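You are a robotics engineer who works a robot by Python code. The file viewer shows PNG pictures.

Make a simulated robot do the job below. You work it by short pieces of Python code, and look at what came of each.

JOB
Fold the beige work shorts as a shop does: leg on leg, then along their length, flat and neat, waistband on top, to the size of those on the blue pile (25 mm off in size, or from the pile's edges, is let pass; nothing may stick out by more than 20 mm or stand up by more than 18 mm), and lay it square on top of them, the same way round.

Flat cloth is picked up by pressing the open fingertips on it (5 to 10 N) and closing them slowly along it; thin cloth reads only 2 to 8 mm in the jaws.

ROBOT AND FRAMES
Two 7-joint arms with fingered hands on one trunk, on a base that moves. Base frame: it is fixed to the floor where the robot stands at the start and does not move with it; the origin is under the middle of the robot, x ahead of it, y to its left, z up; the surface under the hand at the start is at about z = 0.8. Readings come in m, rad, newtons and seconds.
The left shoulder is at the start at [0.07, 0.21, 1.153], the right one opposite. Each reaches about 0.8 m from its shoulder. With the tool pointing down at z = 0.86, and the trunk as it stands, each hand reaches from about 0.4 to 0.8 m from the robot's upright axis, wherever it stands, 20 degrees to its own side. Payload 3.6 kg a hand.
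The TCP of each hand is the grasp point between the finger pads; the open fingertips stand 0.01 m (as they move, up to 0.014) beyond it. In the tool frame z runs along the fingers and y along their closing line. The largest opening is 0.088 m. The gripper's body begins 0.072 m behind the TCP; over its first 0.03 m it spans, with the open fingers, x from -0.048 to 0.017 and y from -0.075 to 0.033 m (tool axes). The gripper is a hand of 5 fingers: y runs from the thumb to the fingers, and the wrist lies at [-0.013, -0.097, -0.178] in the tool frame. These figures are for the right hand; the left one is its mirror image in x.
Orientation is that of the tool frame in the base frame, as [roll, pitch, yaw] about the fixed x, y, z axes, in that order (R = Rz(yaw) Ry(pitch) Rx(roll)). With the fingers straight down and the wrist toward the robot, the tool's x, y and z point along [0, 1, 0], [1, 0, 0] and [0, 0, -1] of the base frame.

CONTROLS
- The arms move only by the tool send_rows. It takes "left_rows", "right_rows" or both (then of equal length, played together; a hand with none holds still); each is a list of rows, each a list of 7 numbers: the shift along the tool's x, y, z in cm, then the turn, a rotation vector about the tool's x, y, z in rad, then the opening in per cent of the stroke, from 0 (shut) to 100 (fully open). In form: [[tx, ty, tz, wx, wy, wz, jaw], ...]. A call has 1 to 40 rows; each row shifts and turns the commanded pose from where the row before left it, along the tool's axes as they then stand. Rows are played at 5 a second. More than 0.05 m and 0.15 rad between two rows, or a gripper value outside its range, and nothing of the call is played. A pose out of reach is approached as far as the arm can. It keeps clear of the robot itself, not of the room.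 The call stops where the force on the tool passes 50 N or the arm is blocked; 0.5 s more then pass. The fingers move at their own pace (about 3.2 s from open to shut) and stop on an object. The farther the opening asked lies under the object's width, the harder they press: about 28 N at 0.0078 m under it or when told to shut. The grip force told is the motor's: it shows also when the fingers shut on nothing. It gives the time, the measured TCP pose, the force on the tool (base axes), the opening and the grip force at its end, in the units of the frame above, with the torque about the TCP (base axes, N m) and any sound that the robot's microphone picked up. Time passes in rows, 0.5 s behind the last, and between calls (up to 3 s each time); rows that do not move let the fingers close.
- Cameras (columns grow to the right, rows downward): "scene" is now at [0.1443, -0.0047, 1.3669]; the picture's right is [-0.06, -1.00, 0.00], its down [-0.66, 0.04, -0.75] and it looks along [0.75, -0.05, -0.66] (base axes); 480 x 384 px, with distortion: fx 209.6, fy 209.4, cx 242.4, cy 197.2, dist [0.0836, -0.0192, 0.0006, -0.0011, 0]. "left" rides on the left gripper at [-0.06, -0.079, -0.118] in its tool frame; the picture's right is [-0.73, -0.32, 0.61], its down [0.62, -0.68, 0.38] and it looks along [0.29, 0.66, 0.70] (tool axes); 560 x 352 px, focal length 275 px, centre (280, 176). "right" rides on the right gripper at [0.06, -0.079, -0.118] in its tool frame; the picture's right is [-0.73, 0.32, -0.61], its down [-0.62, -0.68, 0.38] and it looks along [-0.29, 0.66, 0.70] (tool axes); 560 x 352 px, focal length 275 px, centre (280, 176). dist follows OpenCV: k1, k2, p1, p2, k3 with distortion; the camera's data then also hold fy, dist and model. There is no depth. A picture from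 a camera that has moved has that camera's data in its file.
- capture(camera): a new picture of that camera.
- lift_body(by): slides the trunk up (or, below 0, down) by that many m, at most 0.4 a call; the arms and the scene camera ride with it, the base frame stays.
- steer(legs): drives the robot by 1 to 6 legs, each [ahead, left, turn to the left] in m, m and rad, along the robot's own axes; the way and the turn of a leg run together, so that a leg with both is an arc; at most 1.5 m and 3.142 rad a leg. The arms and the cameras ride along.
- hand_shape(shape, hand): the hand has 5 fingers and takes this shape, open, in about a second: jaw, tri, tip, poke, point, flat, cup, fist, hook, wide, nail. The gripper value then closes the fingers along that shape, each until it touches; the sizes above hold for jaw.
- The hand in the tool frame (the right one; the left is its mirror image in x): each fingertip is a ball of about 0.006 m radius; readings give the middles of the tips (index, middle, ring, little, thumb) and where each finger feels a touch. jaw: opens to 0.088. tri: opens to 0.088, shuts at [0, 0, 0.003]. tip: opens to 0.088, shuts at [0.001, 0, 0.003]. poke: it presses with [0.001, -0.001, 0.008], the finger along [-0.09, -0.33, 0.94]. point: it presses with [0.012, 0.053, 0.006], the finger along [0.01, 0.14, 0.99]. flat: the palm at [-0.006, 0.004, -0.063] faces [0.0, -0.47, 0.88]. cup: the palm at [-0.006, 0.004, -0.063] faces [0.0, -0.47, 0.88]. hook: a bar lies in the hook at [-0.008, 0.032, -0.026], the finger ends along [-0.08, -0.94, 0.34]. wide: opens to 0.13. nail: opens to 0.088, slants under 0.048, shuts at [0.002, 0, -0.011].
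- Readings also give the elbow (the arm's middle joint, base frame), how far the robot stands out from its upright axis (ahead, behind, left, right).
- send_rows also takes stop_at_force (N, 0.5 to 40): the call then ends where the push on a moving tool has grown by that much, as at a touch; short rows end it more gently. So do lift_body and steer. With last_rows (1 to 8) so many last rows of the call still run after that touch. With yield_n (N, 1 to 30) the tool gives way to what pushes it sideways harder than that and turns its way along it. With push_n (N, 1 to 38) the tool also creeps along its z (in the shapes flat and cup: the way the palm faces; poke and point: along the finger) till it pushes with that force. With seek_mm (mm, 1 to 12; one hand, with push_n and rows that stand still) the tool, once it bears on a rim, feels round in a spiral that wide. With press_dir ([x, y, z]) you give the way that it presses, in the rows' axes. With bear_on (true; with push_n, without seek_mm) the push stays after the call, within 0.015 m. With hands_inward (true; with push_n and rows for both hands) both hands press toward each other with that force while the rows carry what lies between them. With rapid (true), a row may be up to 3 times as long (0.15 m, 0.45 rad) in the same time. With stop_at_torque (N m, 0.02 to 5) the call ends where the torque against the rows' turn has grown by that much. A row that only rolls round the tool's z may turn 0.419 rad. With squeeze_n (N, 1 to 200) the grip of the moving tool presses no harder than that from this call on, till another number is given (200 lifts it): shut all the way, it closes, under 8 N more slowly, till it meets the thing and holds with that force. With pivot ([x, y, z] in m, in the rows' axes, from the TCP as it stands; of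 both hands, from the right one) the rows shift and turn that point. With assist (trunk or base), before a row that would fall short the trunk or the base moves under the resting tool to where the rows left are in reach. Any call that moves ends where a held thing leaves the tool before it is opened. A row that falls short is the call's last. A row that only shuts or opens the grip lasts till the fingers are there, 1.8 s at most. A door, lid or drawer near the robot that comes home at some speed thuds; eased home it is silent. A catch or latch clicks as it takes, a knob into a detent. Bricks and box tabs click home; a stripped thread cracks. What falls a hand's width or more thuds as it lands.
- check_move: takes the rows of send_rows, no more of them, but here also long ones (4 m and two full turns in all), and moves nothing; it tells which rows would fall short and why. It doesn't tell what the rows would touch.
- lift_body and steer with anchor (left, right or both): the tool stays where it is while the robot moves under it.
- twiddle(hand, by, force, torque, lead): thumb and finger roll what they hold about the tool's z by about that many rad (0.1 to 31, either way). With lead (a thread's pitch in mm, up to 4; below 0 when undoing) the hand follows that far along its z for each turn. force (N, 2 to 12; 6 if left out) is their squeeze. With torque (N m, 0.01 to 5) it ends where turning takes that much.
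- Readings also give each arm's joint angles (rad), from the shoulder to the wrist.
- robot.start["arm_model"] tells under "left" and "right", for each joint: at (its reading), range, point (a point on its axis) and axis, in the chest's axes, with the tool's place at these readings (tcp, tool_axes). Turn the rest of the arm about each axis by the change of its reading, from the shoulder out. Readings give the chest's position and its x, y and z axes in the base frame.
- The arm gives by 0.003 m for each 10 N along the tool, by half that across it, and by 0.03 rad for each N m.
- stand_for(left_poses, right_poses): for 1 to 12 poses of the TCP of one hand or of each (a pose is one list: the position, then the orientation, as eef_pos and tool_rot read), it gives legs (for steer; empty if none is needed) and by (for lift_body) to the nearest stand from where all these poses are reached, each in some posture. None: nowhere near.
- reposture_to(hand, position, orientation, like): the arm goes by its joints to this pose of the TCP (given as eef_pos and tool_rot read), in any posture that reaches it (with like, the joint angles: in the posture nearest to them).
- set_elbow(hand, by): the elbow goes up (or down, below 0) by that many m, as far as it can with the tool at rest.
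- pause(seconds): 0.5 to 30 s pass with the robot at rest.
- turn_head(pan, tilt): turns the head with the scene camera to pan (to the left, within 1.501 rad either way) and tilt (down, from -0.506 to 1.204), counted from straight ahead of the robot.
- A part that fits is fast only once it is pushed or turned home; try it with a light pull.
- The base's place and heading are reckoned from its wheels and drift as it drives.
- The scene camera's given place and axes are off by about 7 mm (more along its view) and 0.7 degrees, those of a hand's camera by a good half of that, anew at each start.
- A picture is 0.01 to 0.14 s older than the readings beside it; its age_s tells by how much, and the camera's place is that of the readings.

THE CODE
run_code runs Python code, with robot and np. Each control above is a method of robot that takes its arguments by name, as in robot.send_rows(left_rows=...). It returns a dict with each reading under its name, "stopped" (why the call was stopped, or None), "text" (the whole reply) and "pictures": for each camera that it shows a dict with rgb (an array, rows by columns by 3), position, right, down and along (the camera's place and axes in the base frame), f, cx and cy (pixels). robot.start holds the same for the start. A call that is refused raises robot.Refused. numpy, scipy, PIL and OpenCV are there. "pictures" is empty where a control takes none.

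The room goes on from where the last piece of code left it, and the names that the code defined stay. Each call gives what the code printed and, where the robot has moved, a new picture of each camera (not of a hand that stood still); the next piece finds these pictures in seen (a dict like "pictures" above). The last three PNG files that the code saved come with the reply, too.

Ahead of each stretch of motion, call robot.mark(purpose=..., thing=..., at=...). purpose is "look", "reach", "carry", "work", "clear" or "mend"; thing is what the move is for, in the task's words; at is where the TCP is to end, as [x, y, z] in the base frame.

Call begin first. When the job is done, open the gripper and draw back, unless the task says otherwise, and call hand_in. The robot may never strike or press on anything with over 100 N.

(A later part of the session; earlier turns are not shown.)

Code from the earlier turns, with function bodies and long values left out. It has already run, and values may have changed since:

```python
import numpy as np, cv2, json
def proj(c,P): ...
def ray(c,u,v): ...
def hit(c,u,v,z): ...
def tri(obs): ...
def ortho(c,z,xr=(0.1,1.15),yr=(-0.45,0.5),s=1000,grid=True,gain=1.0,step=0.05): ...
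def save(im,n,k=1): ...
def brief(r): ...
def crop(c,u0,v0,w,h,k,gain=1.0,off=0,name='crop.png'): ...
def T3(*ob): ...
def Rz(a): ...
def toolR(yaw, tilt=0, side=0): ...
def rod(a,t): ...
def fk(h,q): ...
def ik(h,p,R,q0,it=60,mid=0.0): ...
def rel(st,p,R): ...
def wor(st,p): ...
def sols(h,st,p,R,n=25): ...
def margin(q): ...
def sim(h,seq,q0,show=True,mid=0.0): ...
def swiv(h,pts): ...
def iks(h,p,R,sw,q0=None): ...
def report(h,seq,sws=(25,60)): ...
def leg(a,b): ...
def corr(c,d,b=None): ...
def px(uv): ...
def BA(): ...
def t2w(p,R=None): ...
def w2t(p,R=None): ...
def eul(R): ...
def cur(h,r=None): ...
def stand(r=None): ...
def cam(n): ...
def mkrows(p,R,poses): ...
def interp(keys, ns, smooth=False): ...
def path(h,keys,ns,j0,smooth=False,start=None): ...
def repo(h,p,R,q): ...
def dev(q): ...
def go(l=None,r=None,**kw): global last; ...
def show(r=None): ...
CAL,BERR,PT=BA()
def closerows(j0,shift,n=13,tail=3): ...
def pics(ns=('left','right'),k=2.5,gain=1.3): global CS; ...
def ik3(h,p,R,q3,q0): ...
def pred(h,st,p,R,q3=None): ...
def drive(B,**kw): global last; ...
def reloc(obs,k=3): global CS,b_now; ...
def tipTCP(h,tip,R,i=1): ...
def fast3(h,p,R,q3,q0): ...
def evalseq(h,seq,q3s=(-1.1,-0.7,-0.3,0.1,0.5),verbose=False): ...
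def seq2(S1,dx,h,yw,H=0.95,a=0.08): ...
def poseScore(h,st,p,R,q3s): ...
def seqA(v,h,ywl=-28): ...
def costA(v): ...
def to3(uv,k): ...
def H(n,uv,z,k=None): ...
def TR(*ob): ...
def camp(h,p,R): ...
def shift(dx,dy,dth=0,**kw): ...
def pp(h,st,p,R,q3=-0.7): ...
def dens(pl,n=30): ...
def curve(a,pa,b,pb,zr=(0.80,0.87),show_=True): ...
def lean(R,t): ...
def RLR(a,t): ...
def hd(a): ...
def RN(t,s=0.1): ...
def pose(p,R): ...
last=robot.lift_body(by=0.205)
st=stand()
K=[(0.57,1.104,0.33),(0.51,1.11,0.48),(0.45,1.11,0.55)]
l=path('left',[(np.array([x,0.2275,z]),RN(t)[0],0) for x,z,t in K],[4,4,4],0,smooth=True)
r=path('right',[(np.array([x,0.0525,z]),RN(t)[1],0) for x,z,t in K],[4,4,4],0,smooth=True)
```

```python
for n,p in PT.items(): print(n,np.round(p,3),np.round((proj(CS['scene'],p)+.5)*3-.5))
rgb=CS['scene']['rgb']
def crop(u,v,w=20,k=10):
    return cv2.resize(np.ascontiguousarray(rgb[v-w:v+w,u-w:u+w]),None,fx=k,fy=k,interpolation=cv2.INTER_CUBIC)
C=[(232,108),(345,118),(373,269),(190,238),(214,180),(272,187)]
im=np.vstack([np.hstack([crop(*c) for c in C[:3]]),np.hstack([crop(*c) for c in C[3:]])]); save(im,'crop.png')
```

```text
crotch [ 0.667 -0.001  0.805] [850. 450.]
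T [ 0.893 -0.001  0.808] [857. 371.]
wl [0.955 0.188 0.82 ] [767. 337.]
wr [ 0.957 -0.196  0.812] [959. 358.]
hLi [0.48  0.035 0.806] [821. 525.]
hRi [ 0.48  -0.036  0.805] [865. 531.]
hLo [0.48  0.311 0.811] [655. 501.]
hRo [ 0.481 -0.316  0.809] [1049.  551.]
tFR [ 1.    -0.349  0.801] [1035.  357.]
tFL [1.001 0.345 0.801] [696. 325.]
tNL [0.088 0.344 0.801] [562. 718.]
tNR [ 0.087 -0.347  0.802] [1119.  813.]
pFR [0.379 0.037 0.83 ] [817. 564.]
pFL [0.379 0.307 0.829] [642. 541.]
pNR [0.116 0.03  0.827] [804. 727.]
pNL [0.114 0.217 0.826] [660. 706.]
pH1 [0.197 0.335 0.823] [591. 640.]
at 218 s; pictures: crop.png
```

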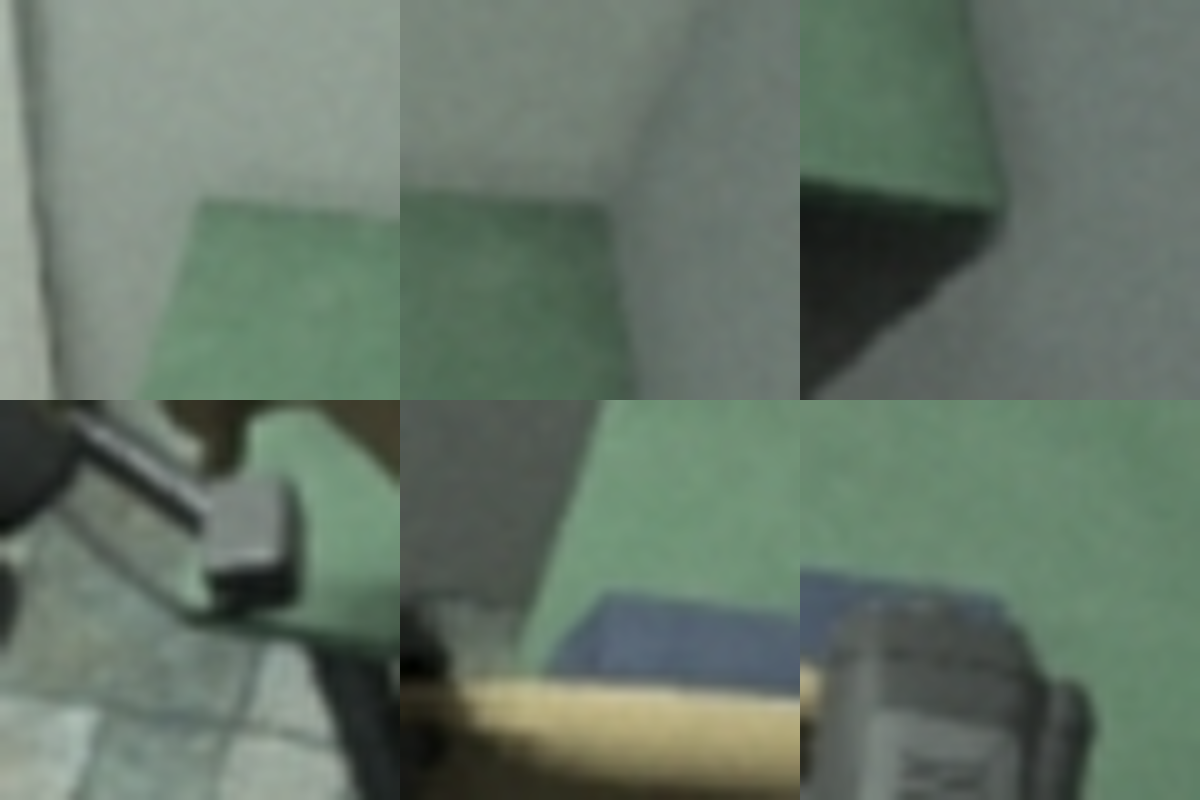

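```python
reloc([('tFL','scene',(695.5,323.5)),('tFR','scene',(1036.3,355.3)),('tNR','scene',(1120,809.5)),('pFL','scene',(643,538)),('pFR','scene',(816.4,561)),('tNL','scene',(563,715))])
show()
for z in (0.87,0.885,0.9): print(z,np.round(H('scene',(650,705),z),3),np.round(H('scene',(577,675),z+0.05),3))
st=stand()
for x,z,t in [(0.092,1.06,0.45),(0.15,1.005,0.35),(0.2,0.965,0.25),(0.25,0.925,0.2)]:
    pred('left',st,np.array([x,0.259,z]),RN(t)[0]); pred('right',st,np.array([x,0.084,z]),RN(t)[1])
```

```text
reloc [-0.0042  0.0006 -0.0001] res [ 0.4  0.2 -0.3  0.2 -0.5 -0.1 -0.   0.2  0.2  0.2  0.3 -0. ] b [0.0127 0.0023 0.0277]
t 218.0 stopped None stand [-0.35   0.061  0.065  1.39 ]
left [0.0949 0.2614 1.1109] z [ 0.53 -0.08 -0.85] y [0.85 0.07 0.52] F [-0.7, 0.1, 0.6] w 0.0056 gf 27.7 elb [-0.285  0.489  1.17 ] q [ 0.01  0.82 -0.58  2.37 -0.27 -1.01  1.14]
right [0.0964 0.0871 1.1111] z [ 0.52  0.09 -0.85] y [ 0.85 -0.04  0.52] F [-1.2, 1.4, -1.6] w 0.0067 gf 28.4 elb [-0.208 -0.173  1.09 ] q [ 0.14  0.18 -0.92  2.17 -0.72 -1.35  0.98]
0.87 [0.089 0.222 0.87 ] [0.091 0.304 0.92 ]
0.885 [0.083 0.219 0.885] [0.083 0.299 0.935]
0.9 [0.076 0.215 0.9  ] [0.076 0.294 0.95 ]
l [0.092 0.259 1.06 ] e 0.000 q [-0.03  0.77 -0.58  2.25 -0.22 -0.94  1.07] elb [-0.291  0.477  1.158] wr [-0.073  0.283  1.176] wr rel [ 0.29  0.2  -0.21]
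r [0.092 0.084 1.06 ] e 0.000 q [ 0.12  0.21 -0.92  2.07 -0.66 -1.31  1.06] elb [-0.212 -0.183  1.09 ] wr [-0.072  0.06   1.176] wr rel [ 0.28 -0.02 -0.21]
l [0.15  0.259 1.005] e 0.000 q [ 0.12  0.6  -0.58  1.93 -0.05 -0.84  0.88] elb [-0.251  0.438  1.134] wr [-0.002  0.285  1.137] wr rel [ 0.36  0.2  -0.25]
r [0.15  0.084 1.005] e 0.000 q [ 0.29  0.23 -0.91  1.78 -0.45 -1.2   1.16] elb [-0.162 -0.185  1.105] wr [-0.002  0.058  1.137] wr rel [ 0.35 -0.03 -0.25]
l [0.2   0.259 0.965] e 0.000 q [ 0.27  0.47 -0.58  1.62  0.11 -0.79  0.69] elb [-0.205  0.404  1.127] wr [0.062 0.286 1.111] wr rel [ 0.43  0.2  -0.28]
r [0.2   0.084 0.965] e 0.000 q [ 0.44  0.19 -0.91  1.49 -0.28 -1.07  1.16] elb [-0.122 -0.17   1.121] wr [0.062 0.057 1.111] wr rel [ 0.41 -0.03 -0.28]
l [0.25  0.259 0.925] e 0.000 q [ 0.43  0.32 -0.58  1.23  0.2  -0.66  0.53] elb [-0.156  0.367  1.133] wr [0.12  0.287 1.078] wr rel [ 0.48  0.2  -0.31]
r [0.25  0.084 0.925] e 0.000 q [ 0.57  0.09 -0.92  1.11 -0.2  -0.86  1.16] elb [-0.089 -0.139  1.141] wr [0.12  0.056 1.078] wr rel [ 0.47 -0.04 -0.31]
at 218 s; pictures: none, as the robot has not moved
```

```python
K=[(0.096,1.068,0.48),(0.125,1.035,0.42),(0.165,1.002,0.33),(0.235,0.948,0.2)]
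ns=[3,3,4,6]
robot.mark(purpose='carry',thing='folded beige shorts',at=list(w2t([0.355,0.085,0.845])))
l=path('left',[(np.array([x,0.2585,z]),RN(t)[0],0) for x,z,t in K],ns,0,smooth=True)
r=path('right',[(np.array([x,0.0845,z]),RN(t)[1],0) for x,z,t in K],ns,0,smooth=True)
go(l,r); show(); pics(('left','right','scene'))
```

```text
t 222.7 stopped None stand [-0.349  0.061  0.065  1.39 ]
left [0.2345 0.2583 0.9489] z [ 0.2  -0.1  -0.97] y [0.98 0.02 0.2 ] F [-0.3, -0.2, 0.1] w 0.0054 gf 28.0 elb [-0.156  0.416  1.156] q [ 0.5   0.52 -0.83  1.43  0.19 -0.73  0.84]
right [0.2345 0.0843 0.9489] z [ 0.2   0.1  -0.97] y [ 0.98 -0.02  0.2 ] F [-0.5, 0.8, -1.0] w 0.0065 gf 28.3 elb [-0.121 -0.134  1.12 ] q [ 0.44  0.06 -0.73  1.31 -0.28 -0.96  0.98]
  + left joints allow a turn about the tool's z of [0.524, -1.396]
  + right joints allow a turn about the tool's z of [0.524, -1.047]
at 223 s; pictures: scene, right, left, left.png, right.png, scene.png
```

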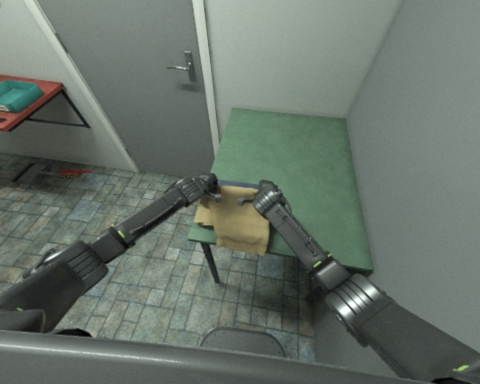

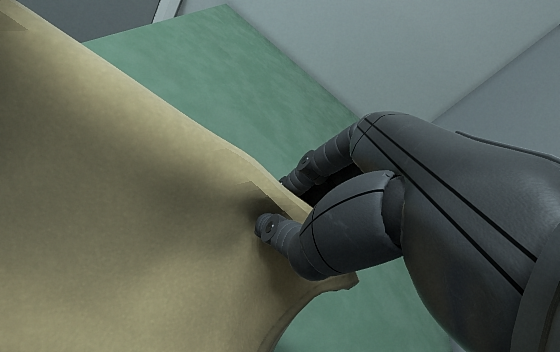

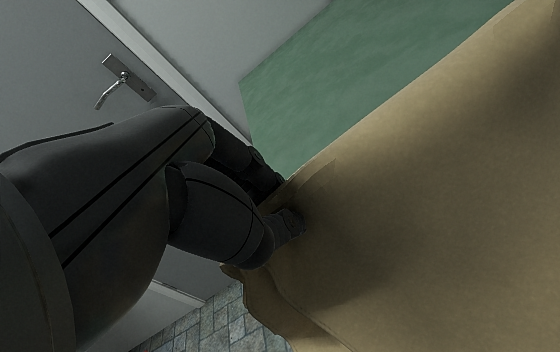

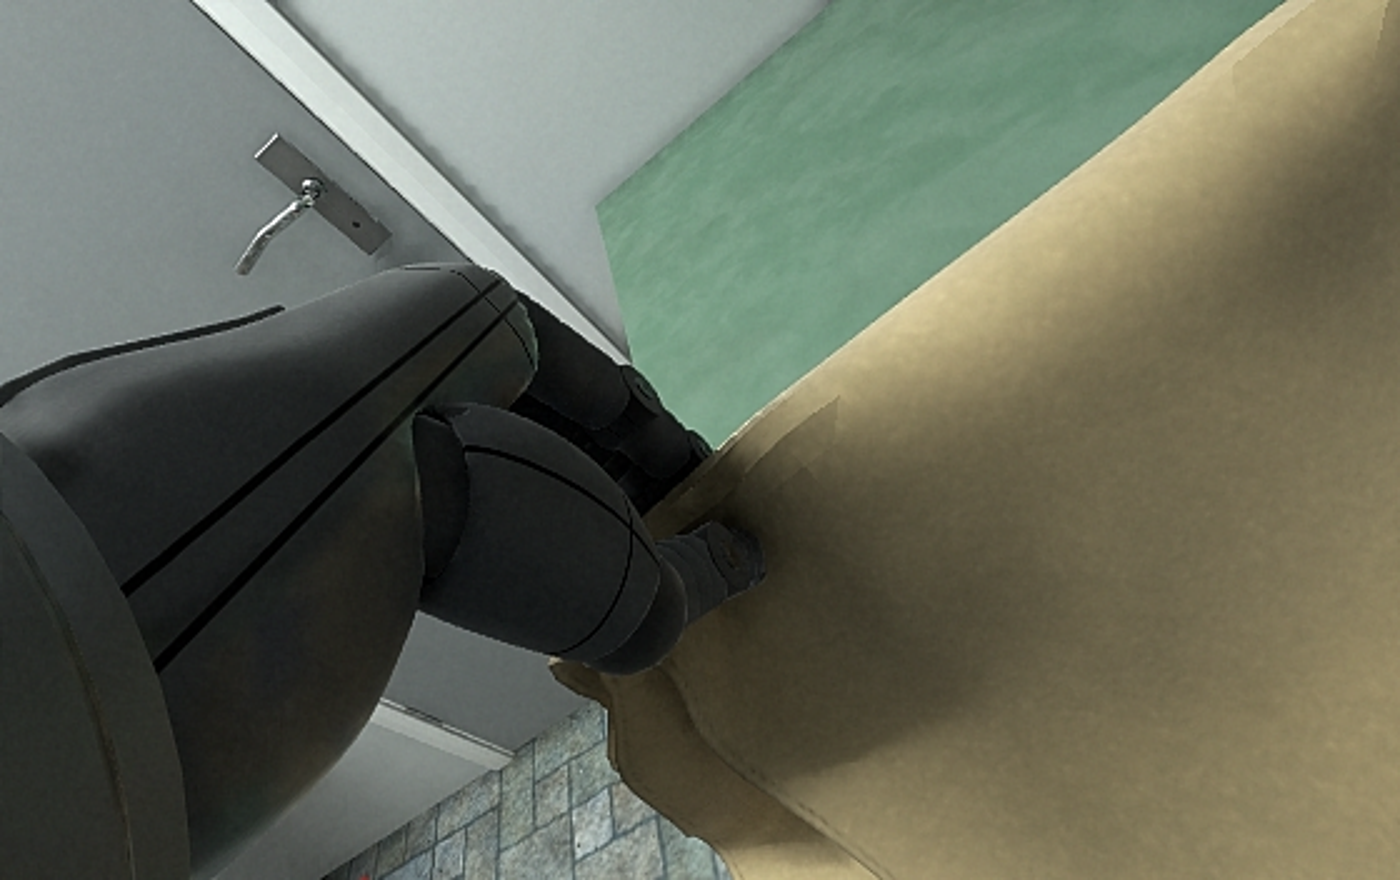

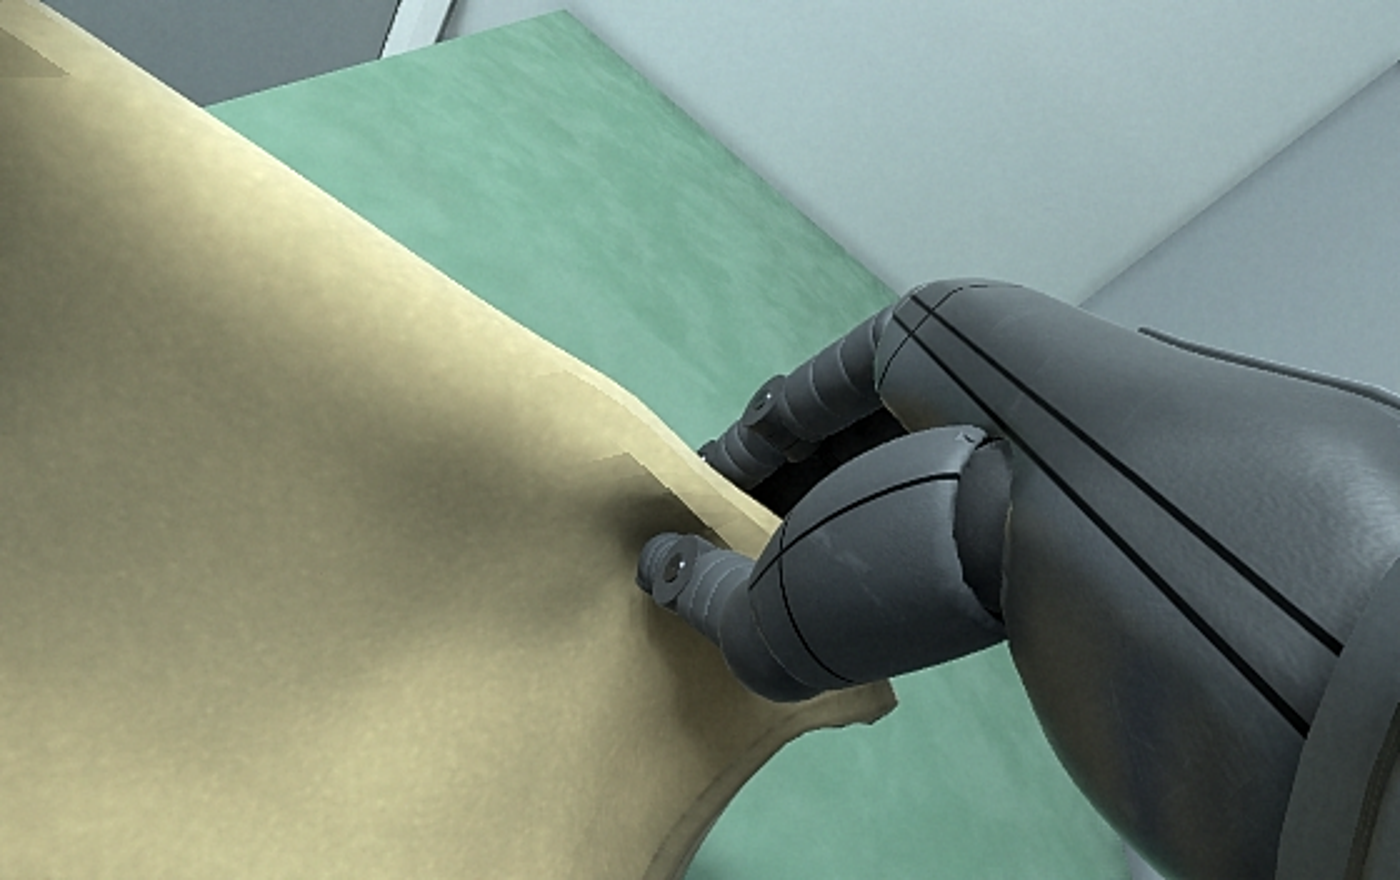

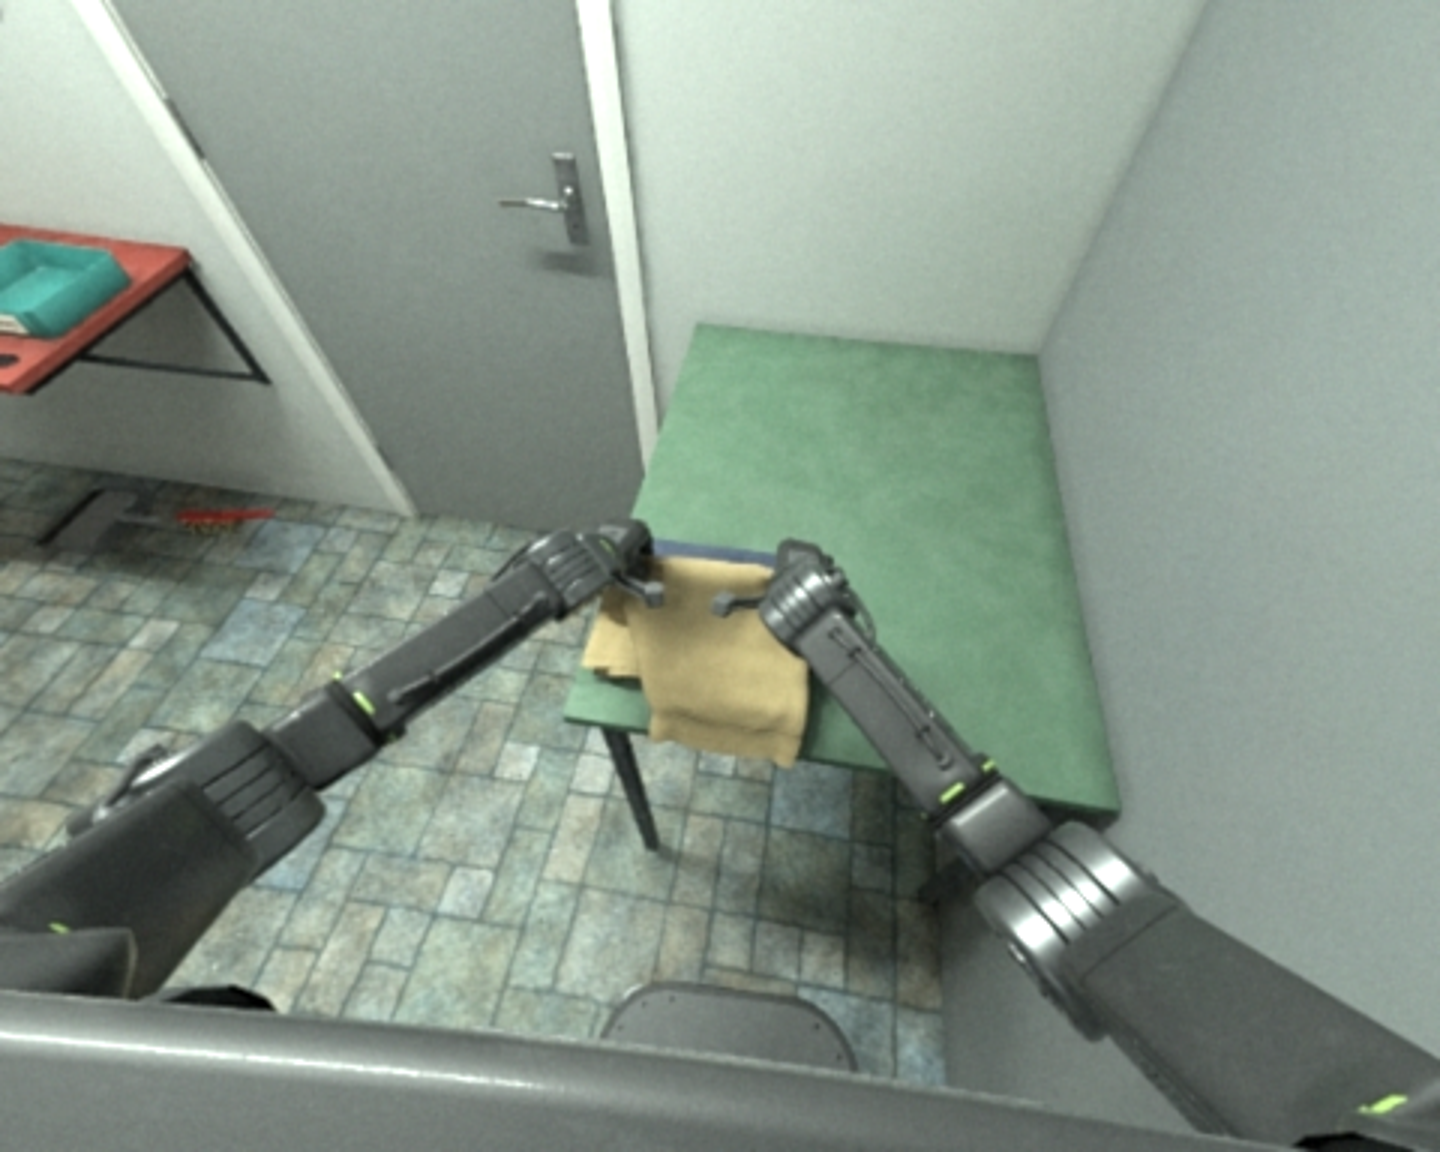

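```python
shift(0.09,0.04,anchor='both'); show()
last=robot.lift_body(by=-0.14,anchor='both'); show(); pics(('scene',))
for n in ('tFR','tFL','tNL','tNR','pFR','pFL'): print(n,np.round((proj(CS['scene'],PT[n])+.5)*3-.5))
```

```text
[0.0923962020325941, 0.03410193322895427, 0.0]
t 225.4 stopped None stand [-0.264  0.1    0.071  1.39 ]
left [0.23   0.2594 0.9493] z [ 0.2  -0.1  -0.97] y [0.98 0.02 0.2 ] F [-0.2, 0.1, 0.1] w 0.0054 gf 28.6 elb [-0.132  0.465  1.134] q [ 0.26  0.56 -0.81  1.78 -0.04 -0.9   0.99]
right [0.2303 0.086  0.9492] z [ 0.2   0.1  -0.97] y [ 0.98 -0.02  0.2 ] F [-0.7, 0.5, -0.8] w 0.0065 gf 27.6 elb [-0.106 -0.153  1.095] q [ 0.17  0.24 -0.74  1.72 -0.33 -1.08  1.  ]
t 228.1 stopped None stand [-0.264  0.1    0.071  1.25 ]
left [0.2301 0.2599 0.9498] z [ 0.2  -0.1  -0.97] y [0.98 0.02 0.2 ] F [-0.3, -0.3, 0.2] w 0.0054 gf 28.0 elb [-0.098  0.49   1.026] q [ 0.43  0.64 -0.73  2.12  0.21 -1.29  0.91]
right [0.2304 0.0867 0.9497] z [ 0.2   0.1  -0.97] y [ 0.98 -0.02  0.2 ] F [-0.7, 0.0, -1.3] w 0.0063 gf 27.8 elb [-0.119 -0.067  0.951] q [ 0.13 -0.07 -0.45  2.07 -0.33 -1.42  0.48]
tFR [1102.  315.]
tFL [709. 282.]
tNL [548. 739.]
tNR [1266.  870.]
pFR [859. 550.]
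pFL [647. 522.]
at 228 s; pictures: scene, right, left, scene.png
```

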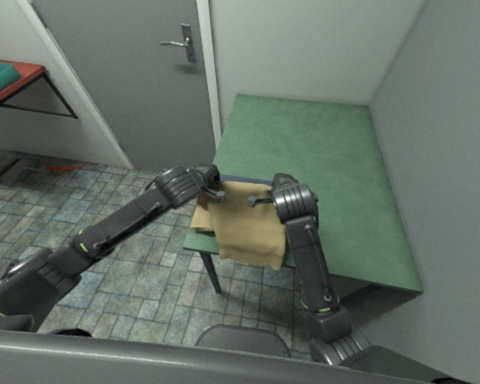

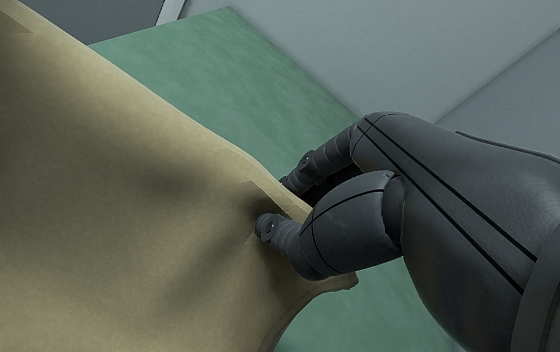

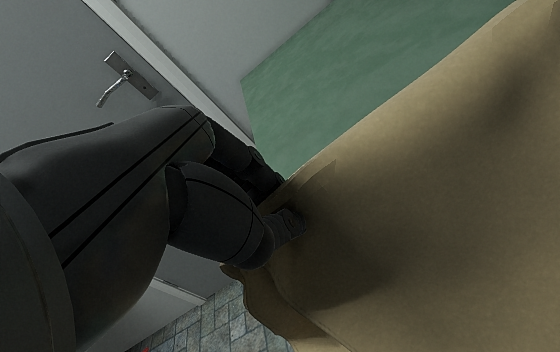

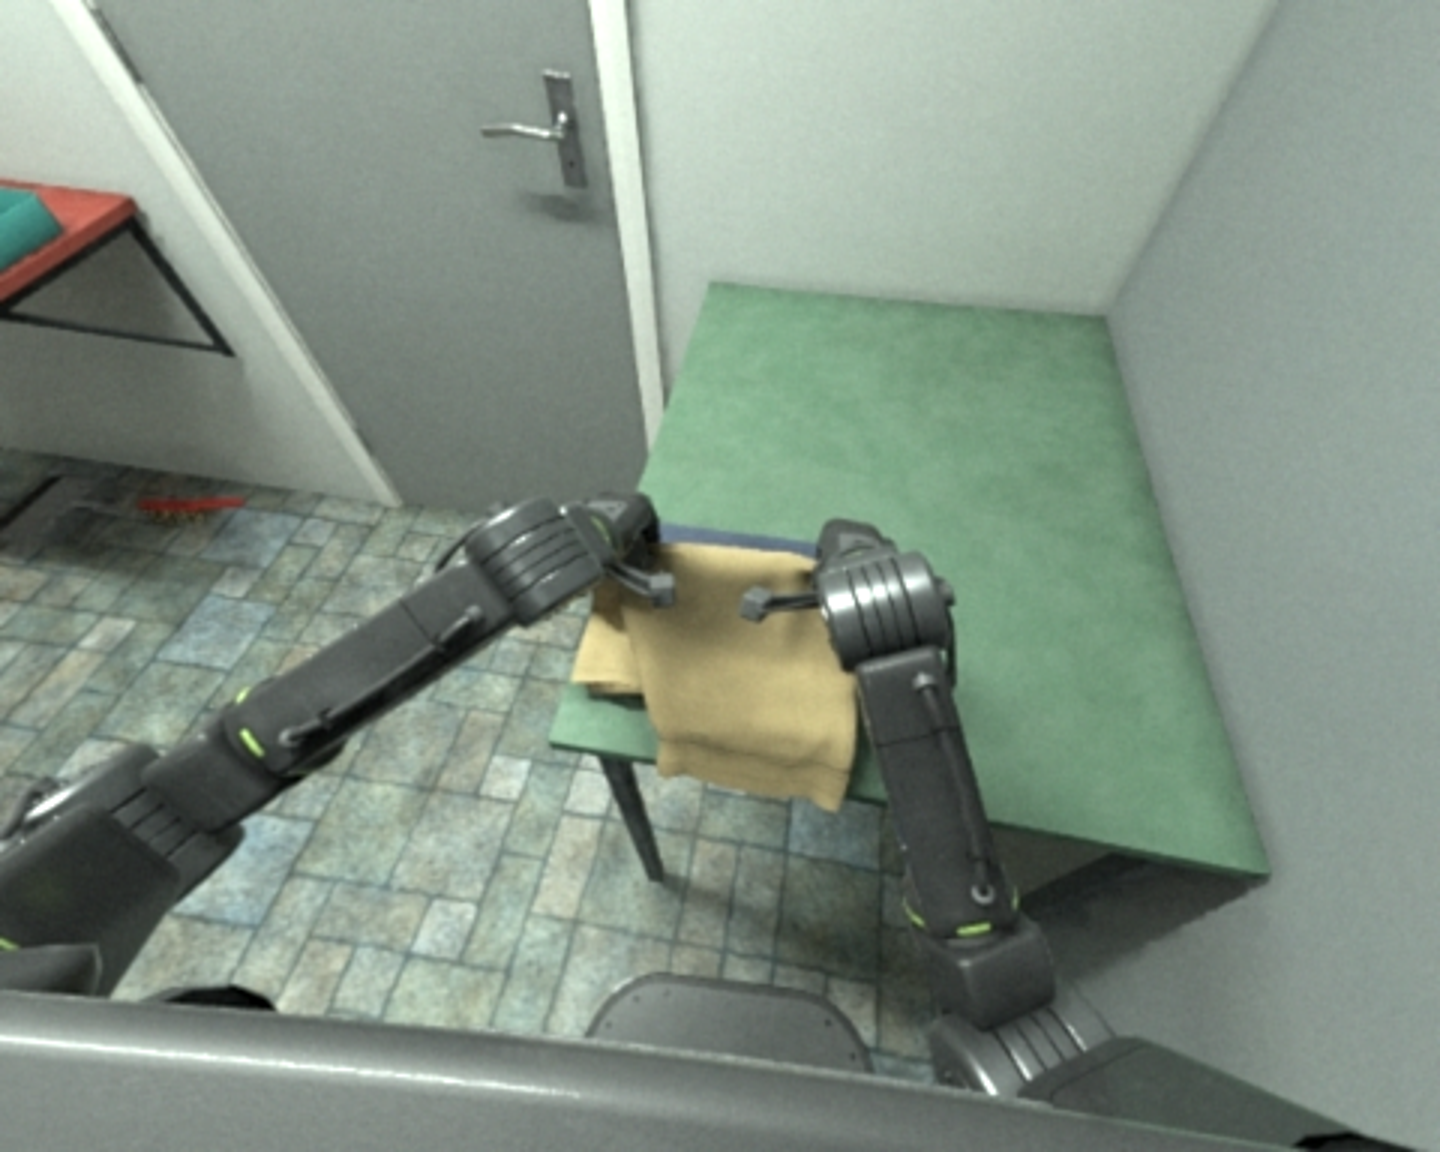

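```python
rgb=CS['scene']['rgb']
C=[(236,94),(368,105),(423,291),(183,247)]
save(np.vstack([np.hstack([crop(*c) for c in C[:2]]),np.hstack([crop(*c) for c in C[2:]])]),'crop.png')
save(np.ascontiguousarray(rgb[170:280,175:305]),'crop2.png',9)
```

```text
at 228 s; pictures: crop.png, crop2.png
```

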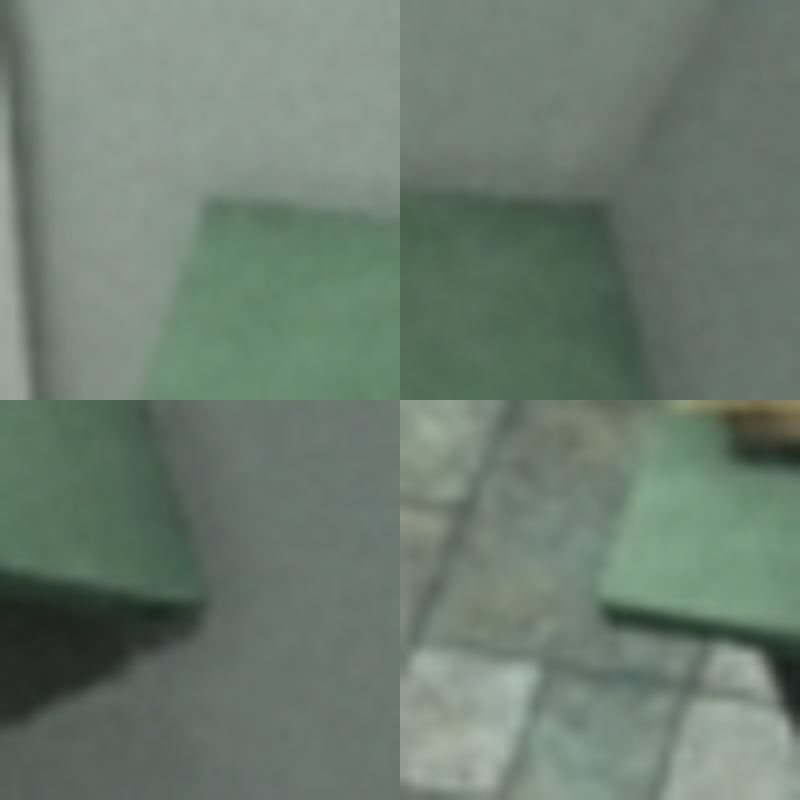

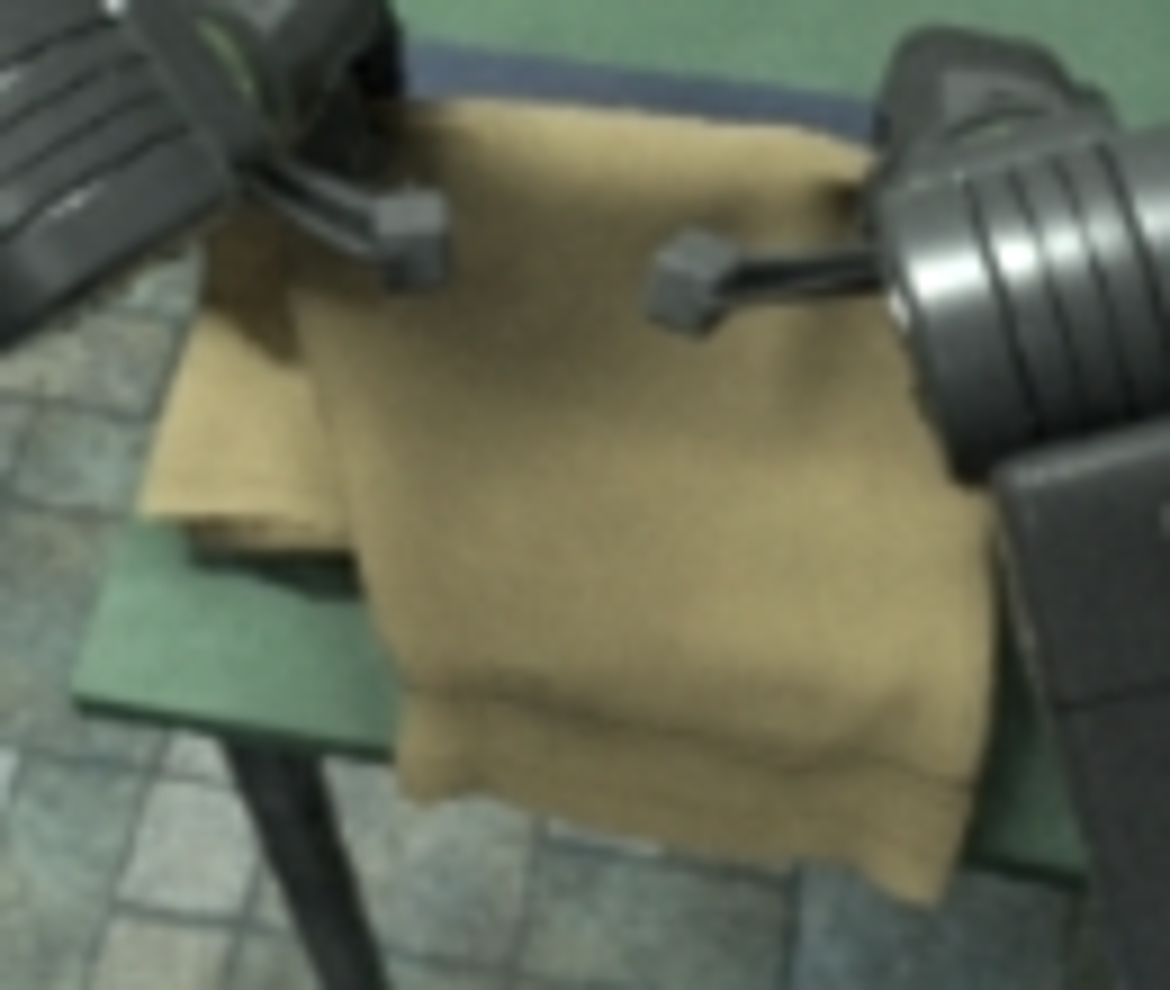

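```python
reloc([('tFL','scene',(708.7,281.5)),('tFR','scene',(1105,316)),('tNR','scene',(1271,873.4)),('tNL','scene',(548.2,740.8))])
K=[(0.285,0.905,0.1),(0.325,0.872,0.0),(0.348,0.857,-0.08)]
ns=[5,4,4]
l=path('left',[(np.array([x,0.2585,z]),RN(t)[0],0) for x,z,t in K],ns,0,smooth=True)
r=path('right',[(np.array([x,0.0845,z]),RN(t)[1],0) for x,z,t in K],ns,0,smooth=True)
print(robot.check_move(left_rows=l,right_rows=r)['text'][:40])
go(l,r); show(); pics(('left','right','scene'))
```

```text
reloc [0.0023 0.0021 0.0003] res [ 0.4  0.3 -0.3  0.1 -0.4  0.1  0.4  0.1] b [0.015  0.0044 0.0279]
every row is in reach
left fingertips at
t 231.2 stopped None stand [-0.261  0.102  0.071  1.25 ]
left [0.3482 0.2582 0.857 ] z [-0.08 -0.1  -0.99] y [ 1.   -0.01 -0.08] F [-1.4, 0.2, 0.3] w 0.0052 gf 28.1 elb [-0.002  0.414  1.045] q [ 0.74  0.34 -0.81  1.26  0.5  -1.09  0.59]
right [0.3478 0.0841 0.8568] z [-0.08  0.1  -0.99] y [ 1.    0.   -0.08] F [-1.4, 0.1, -0.6] w 0.0063 gf 28.7 elb [ 0.024 -0.115  1.02 ] q [ 0.65  0.14 -0.68  1.28  0.2  -1.23  0.72]
  + left joints allow a turn about the tool's z of [1.222, -0.698]
  + right joints allow a turn about the tool's z of [0.349, -1.396]
at 231 s; pictures: scene, right, left, left.png, right.png, scene.png
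```

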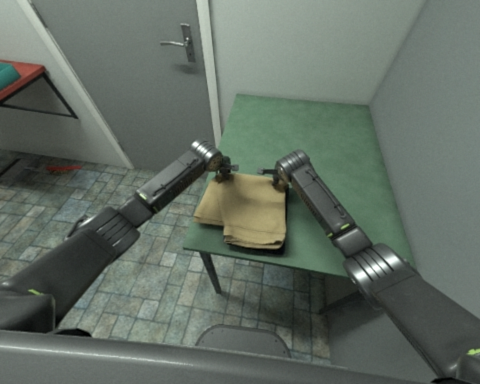

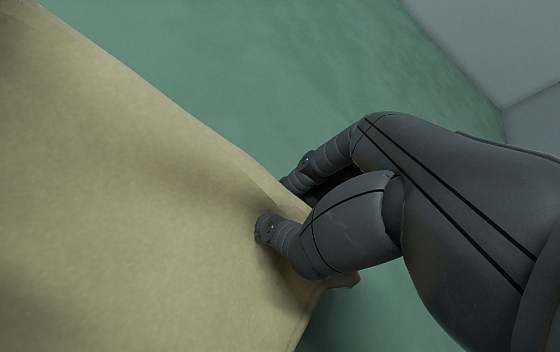

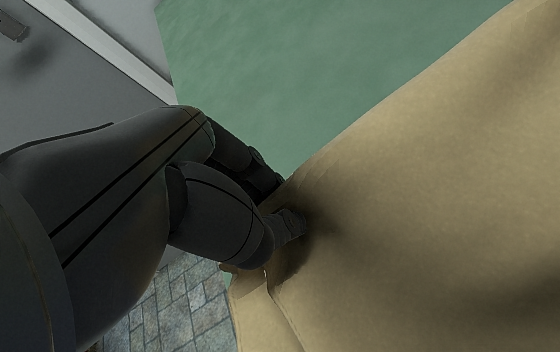

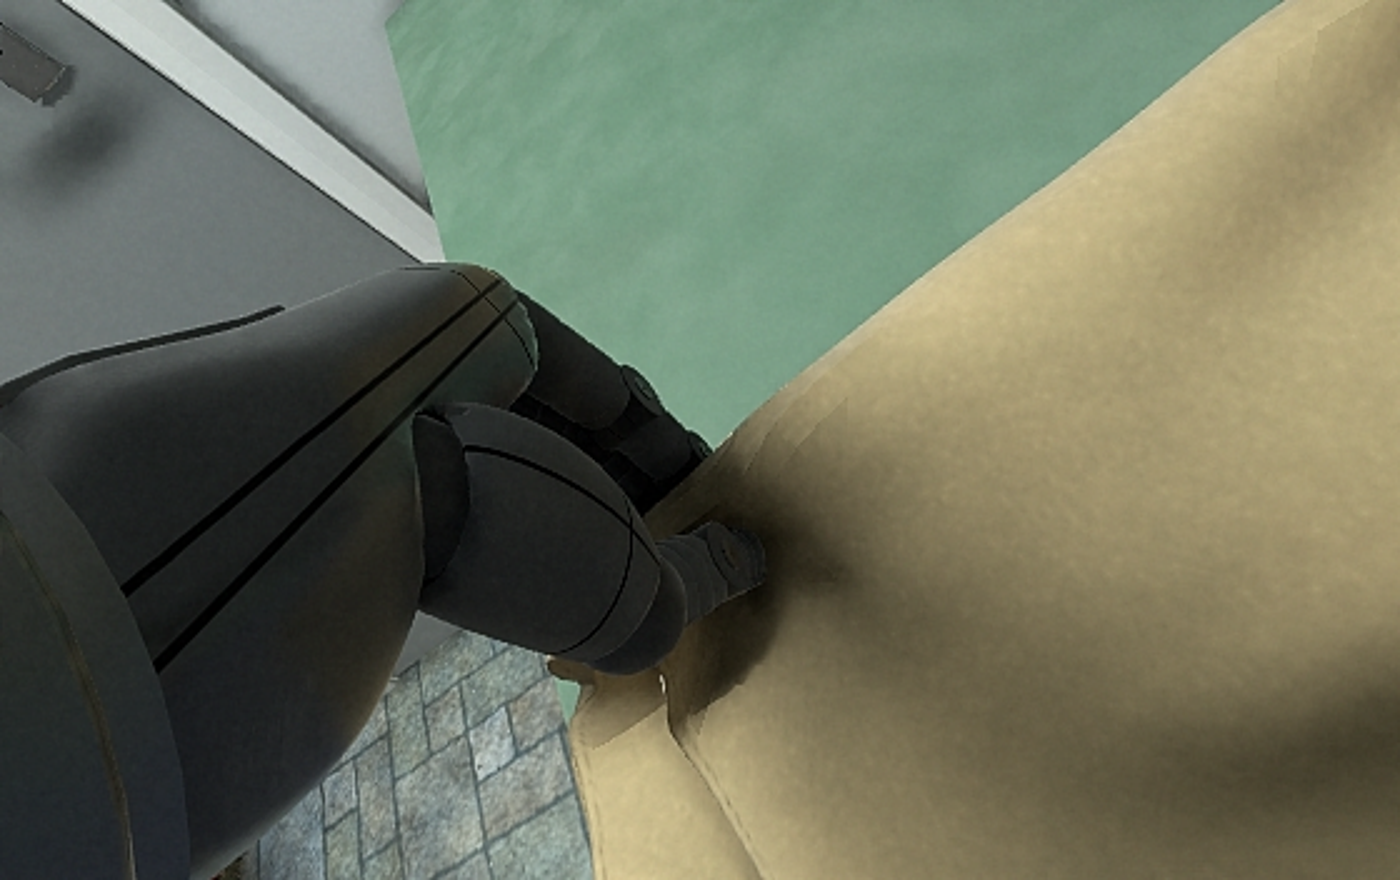

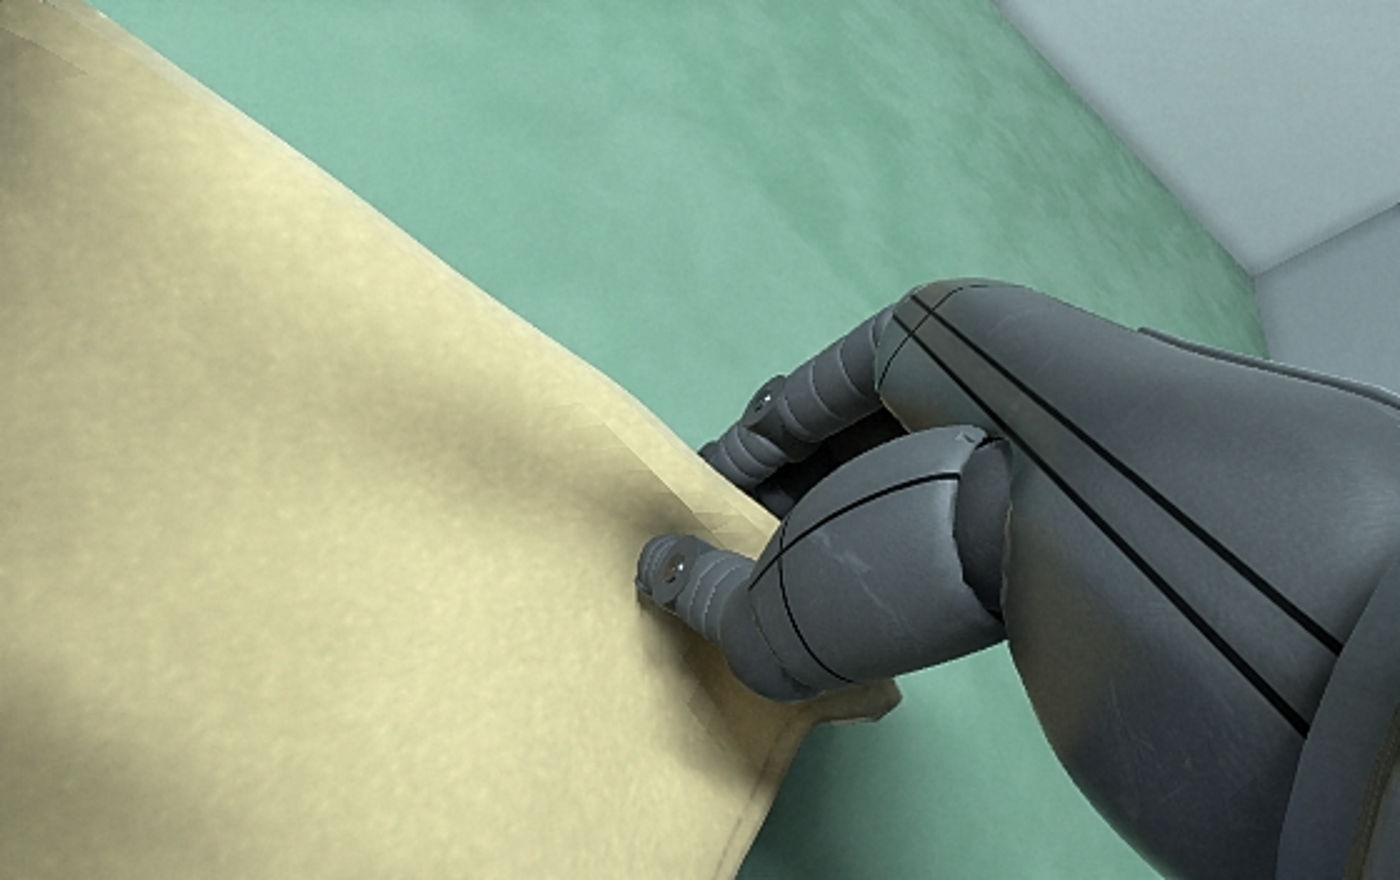

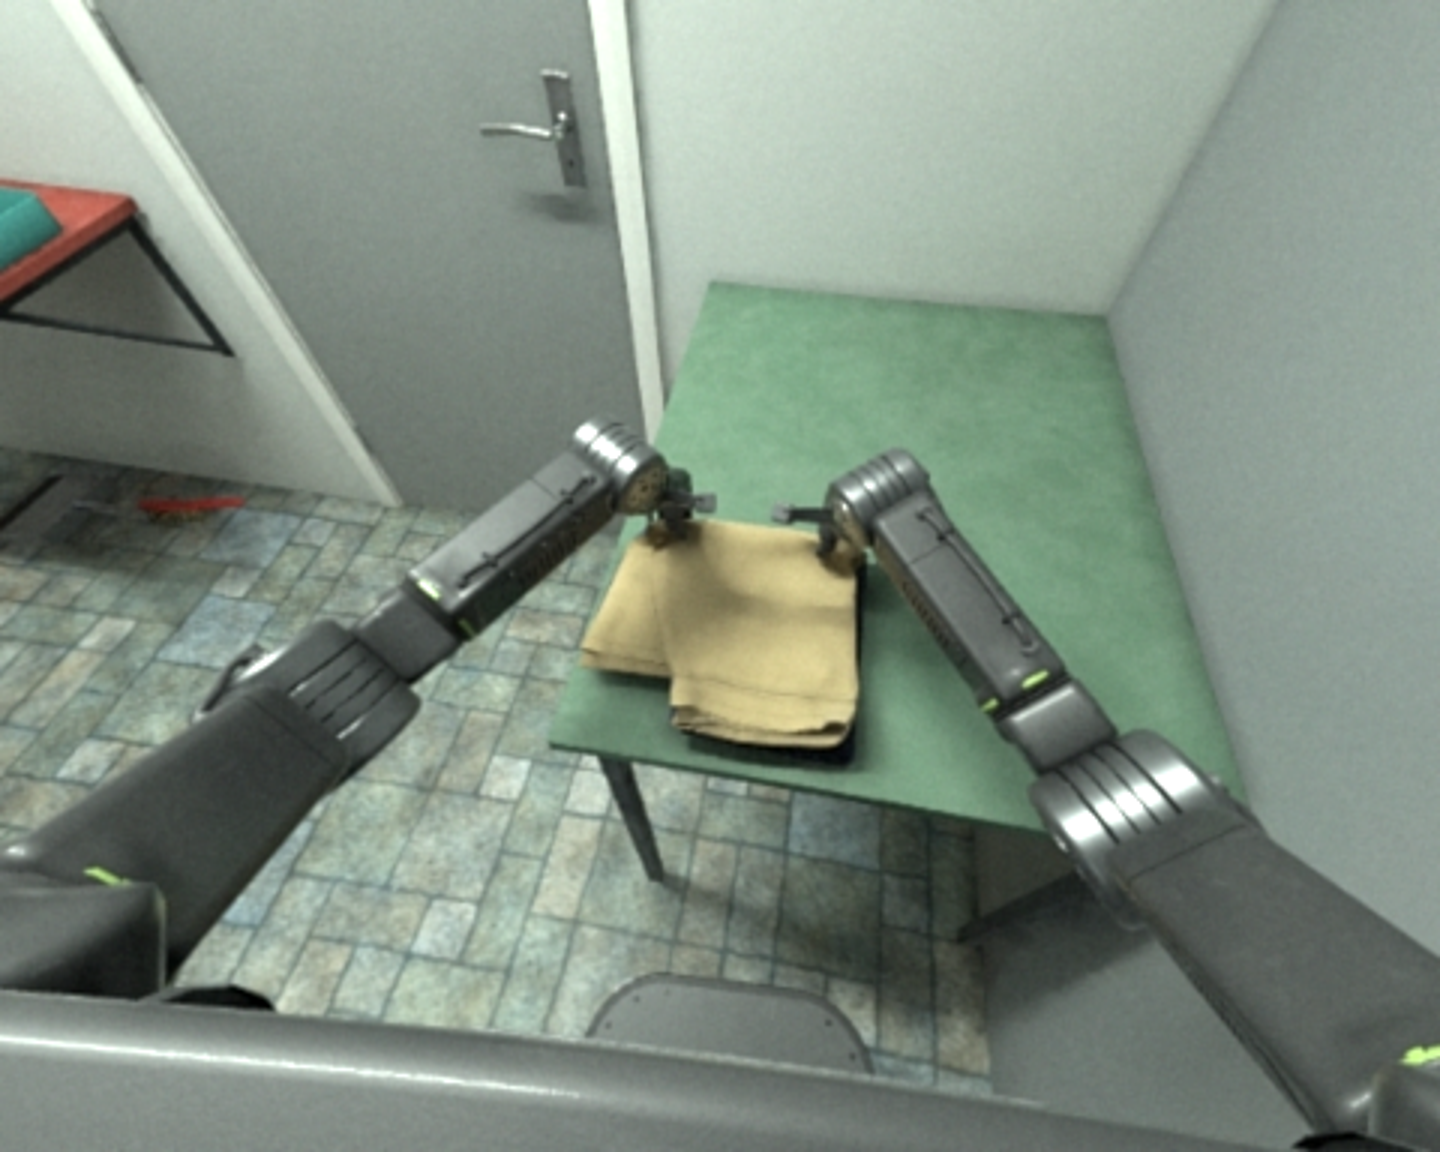

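```python
PILE=np.array([[0.383,0.035],[0.383,0.307],[0.35,0.318],[0.197,0.335],[0.19,0.32],[0.187,0.245],[0.15,0.222],[0.114,0.217],[0.114,0.031],[0.383,0.035]])
def over(n='scene',z=0.84,s=2400,xr=(0.05,0.43),yr=(-0.02,0.38),gain=1.1):
    im=ortho(CS[n],z,xr,yr,s,gain=gain).copy()
    P=np.stack([(yr[1]-PILE[:,1])*s,(xr[1]-PILE[:,0])*s],1).astype(np.int32)
    cv2.polylines(im,[P],False,(255,0,0),1); return im
save(over(),'o_scene.png')
save(np.ascontiguousarray(CS['scene']['rgb'][160:270,180:305]),'crop2.png',9)
```

```text
at 231 s; pictures: o_scene.png, crop2.png
```

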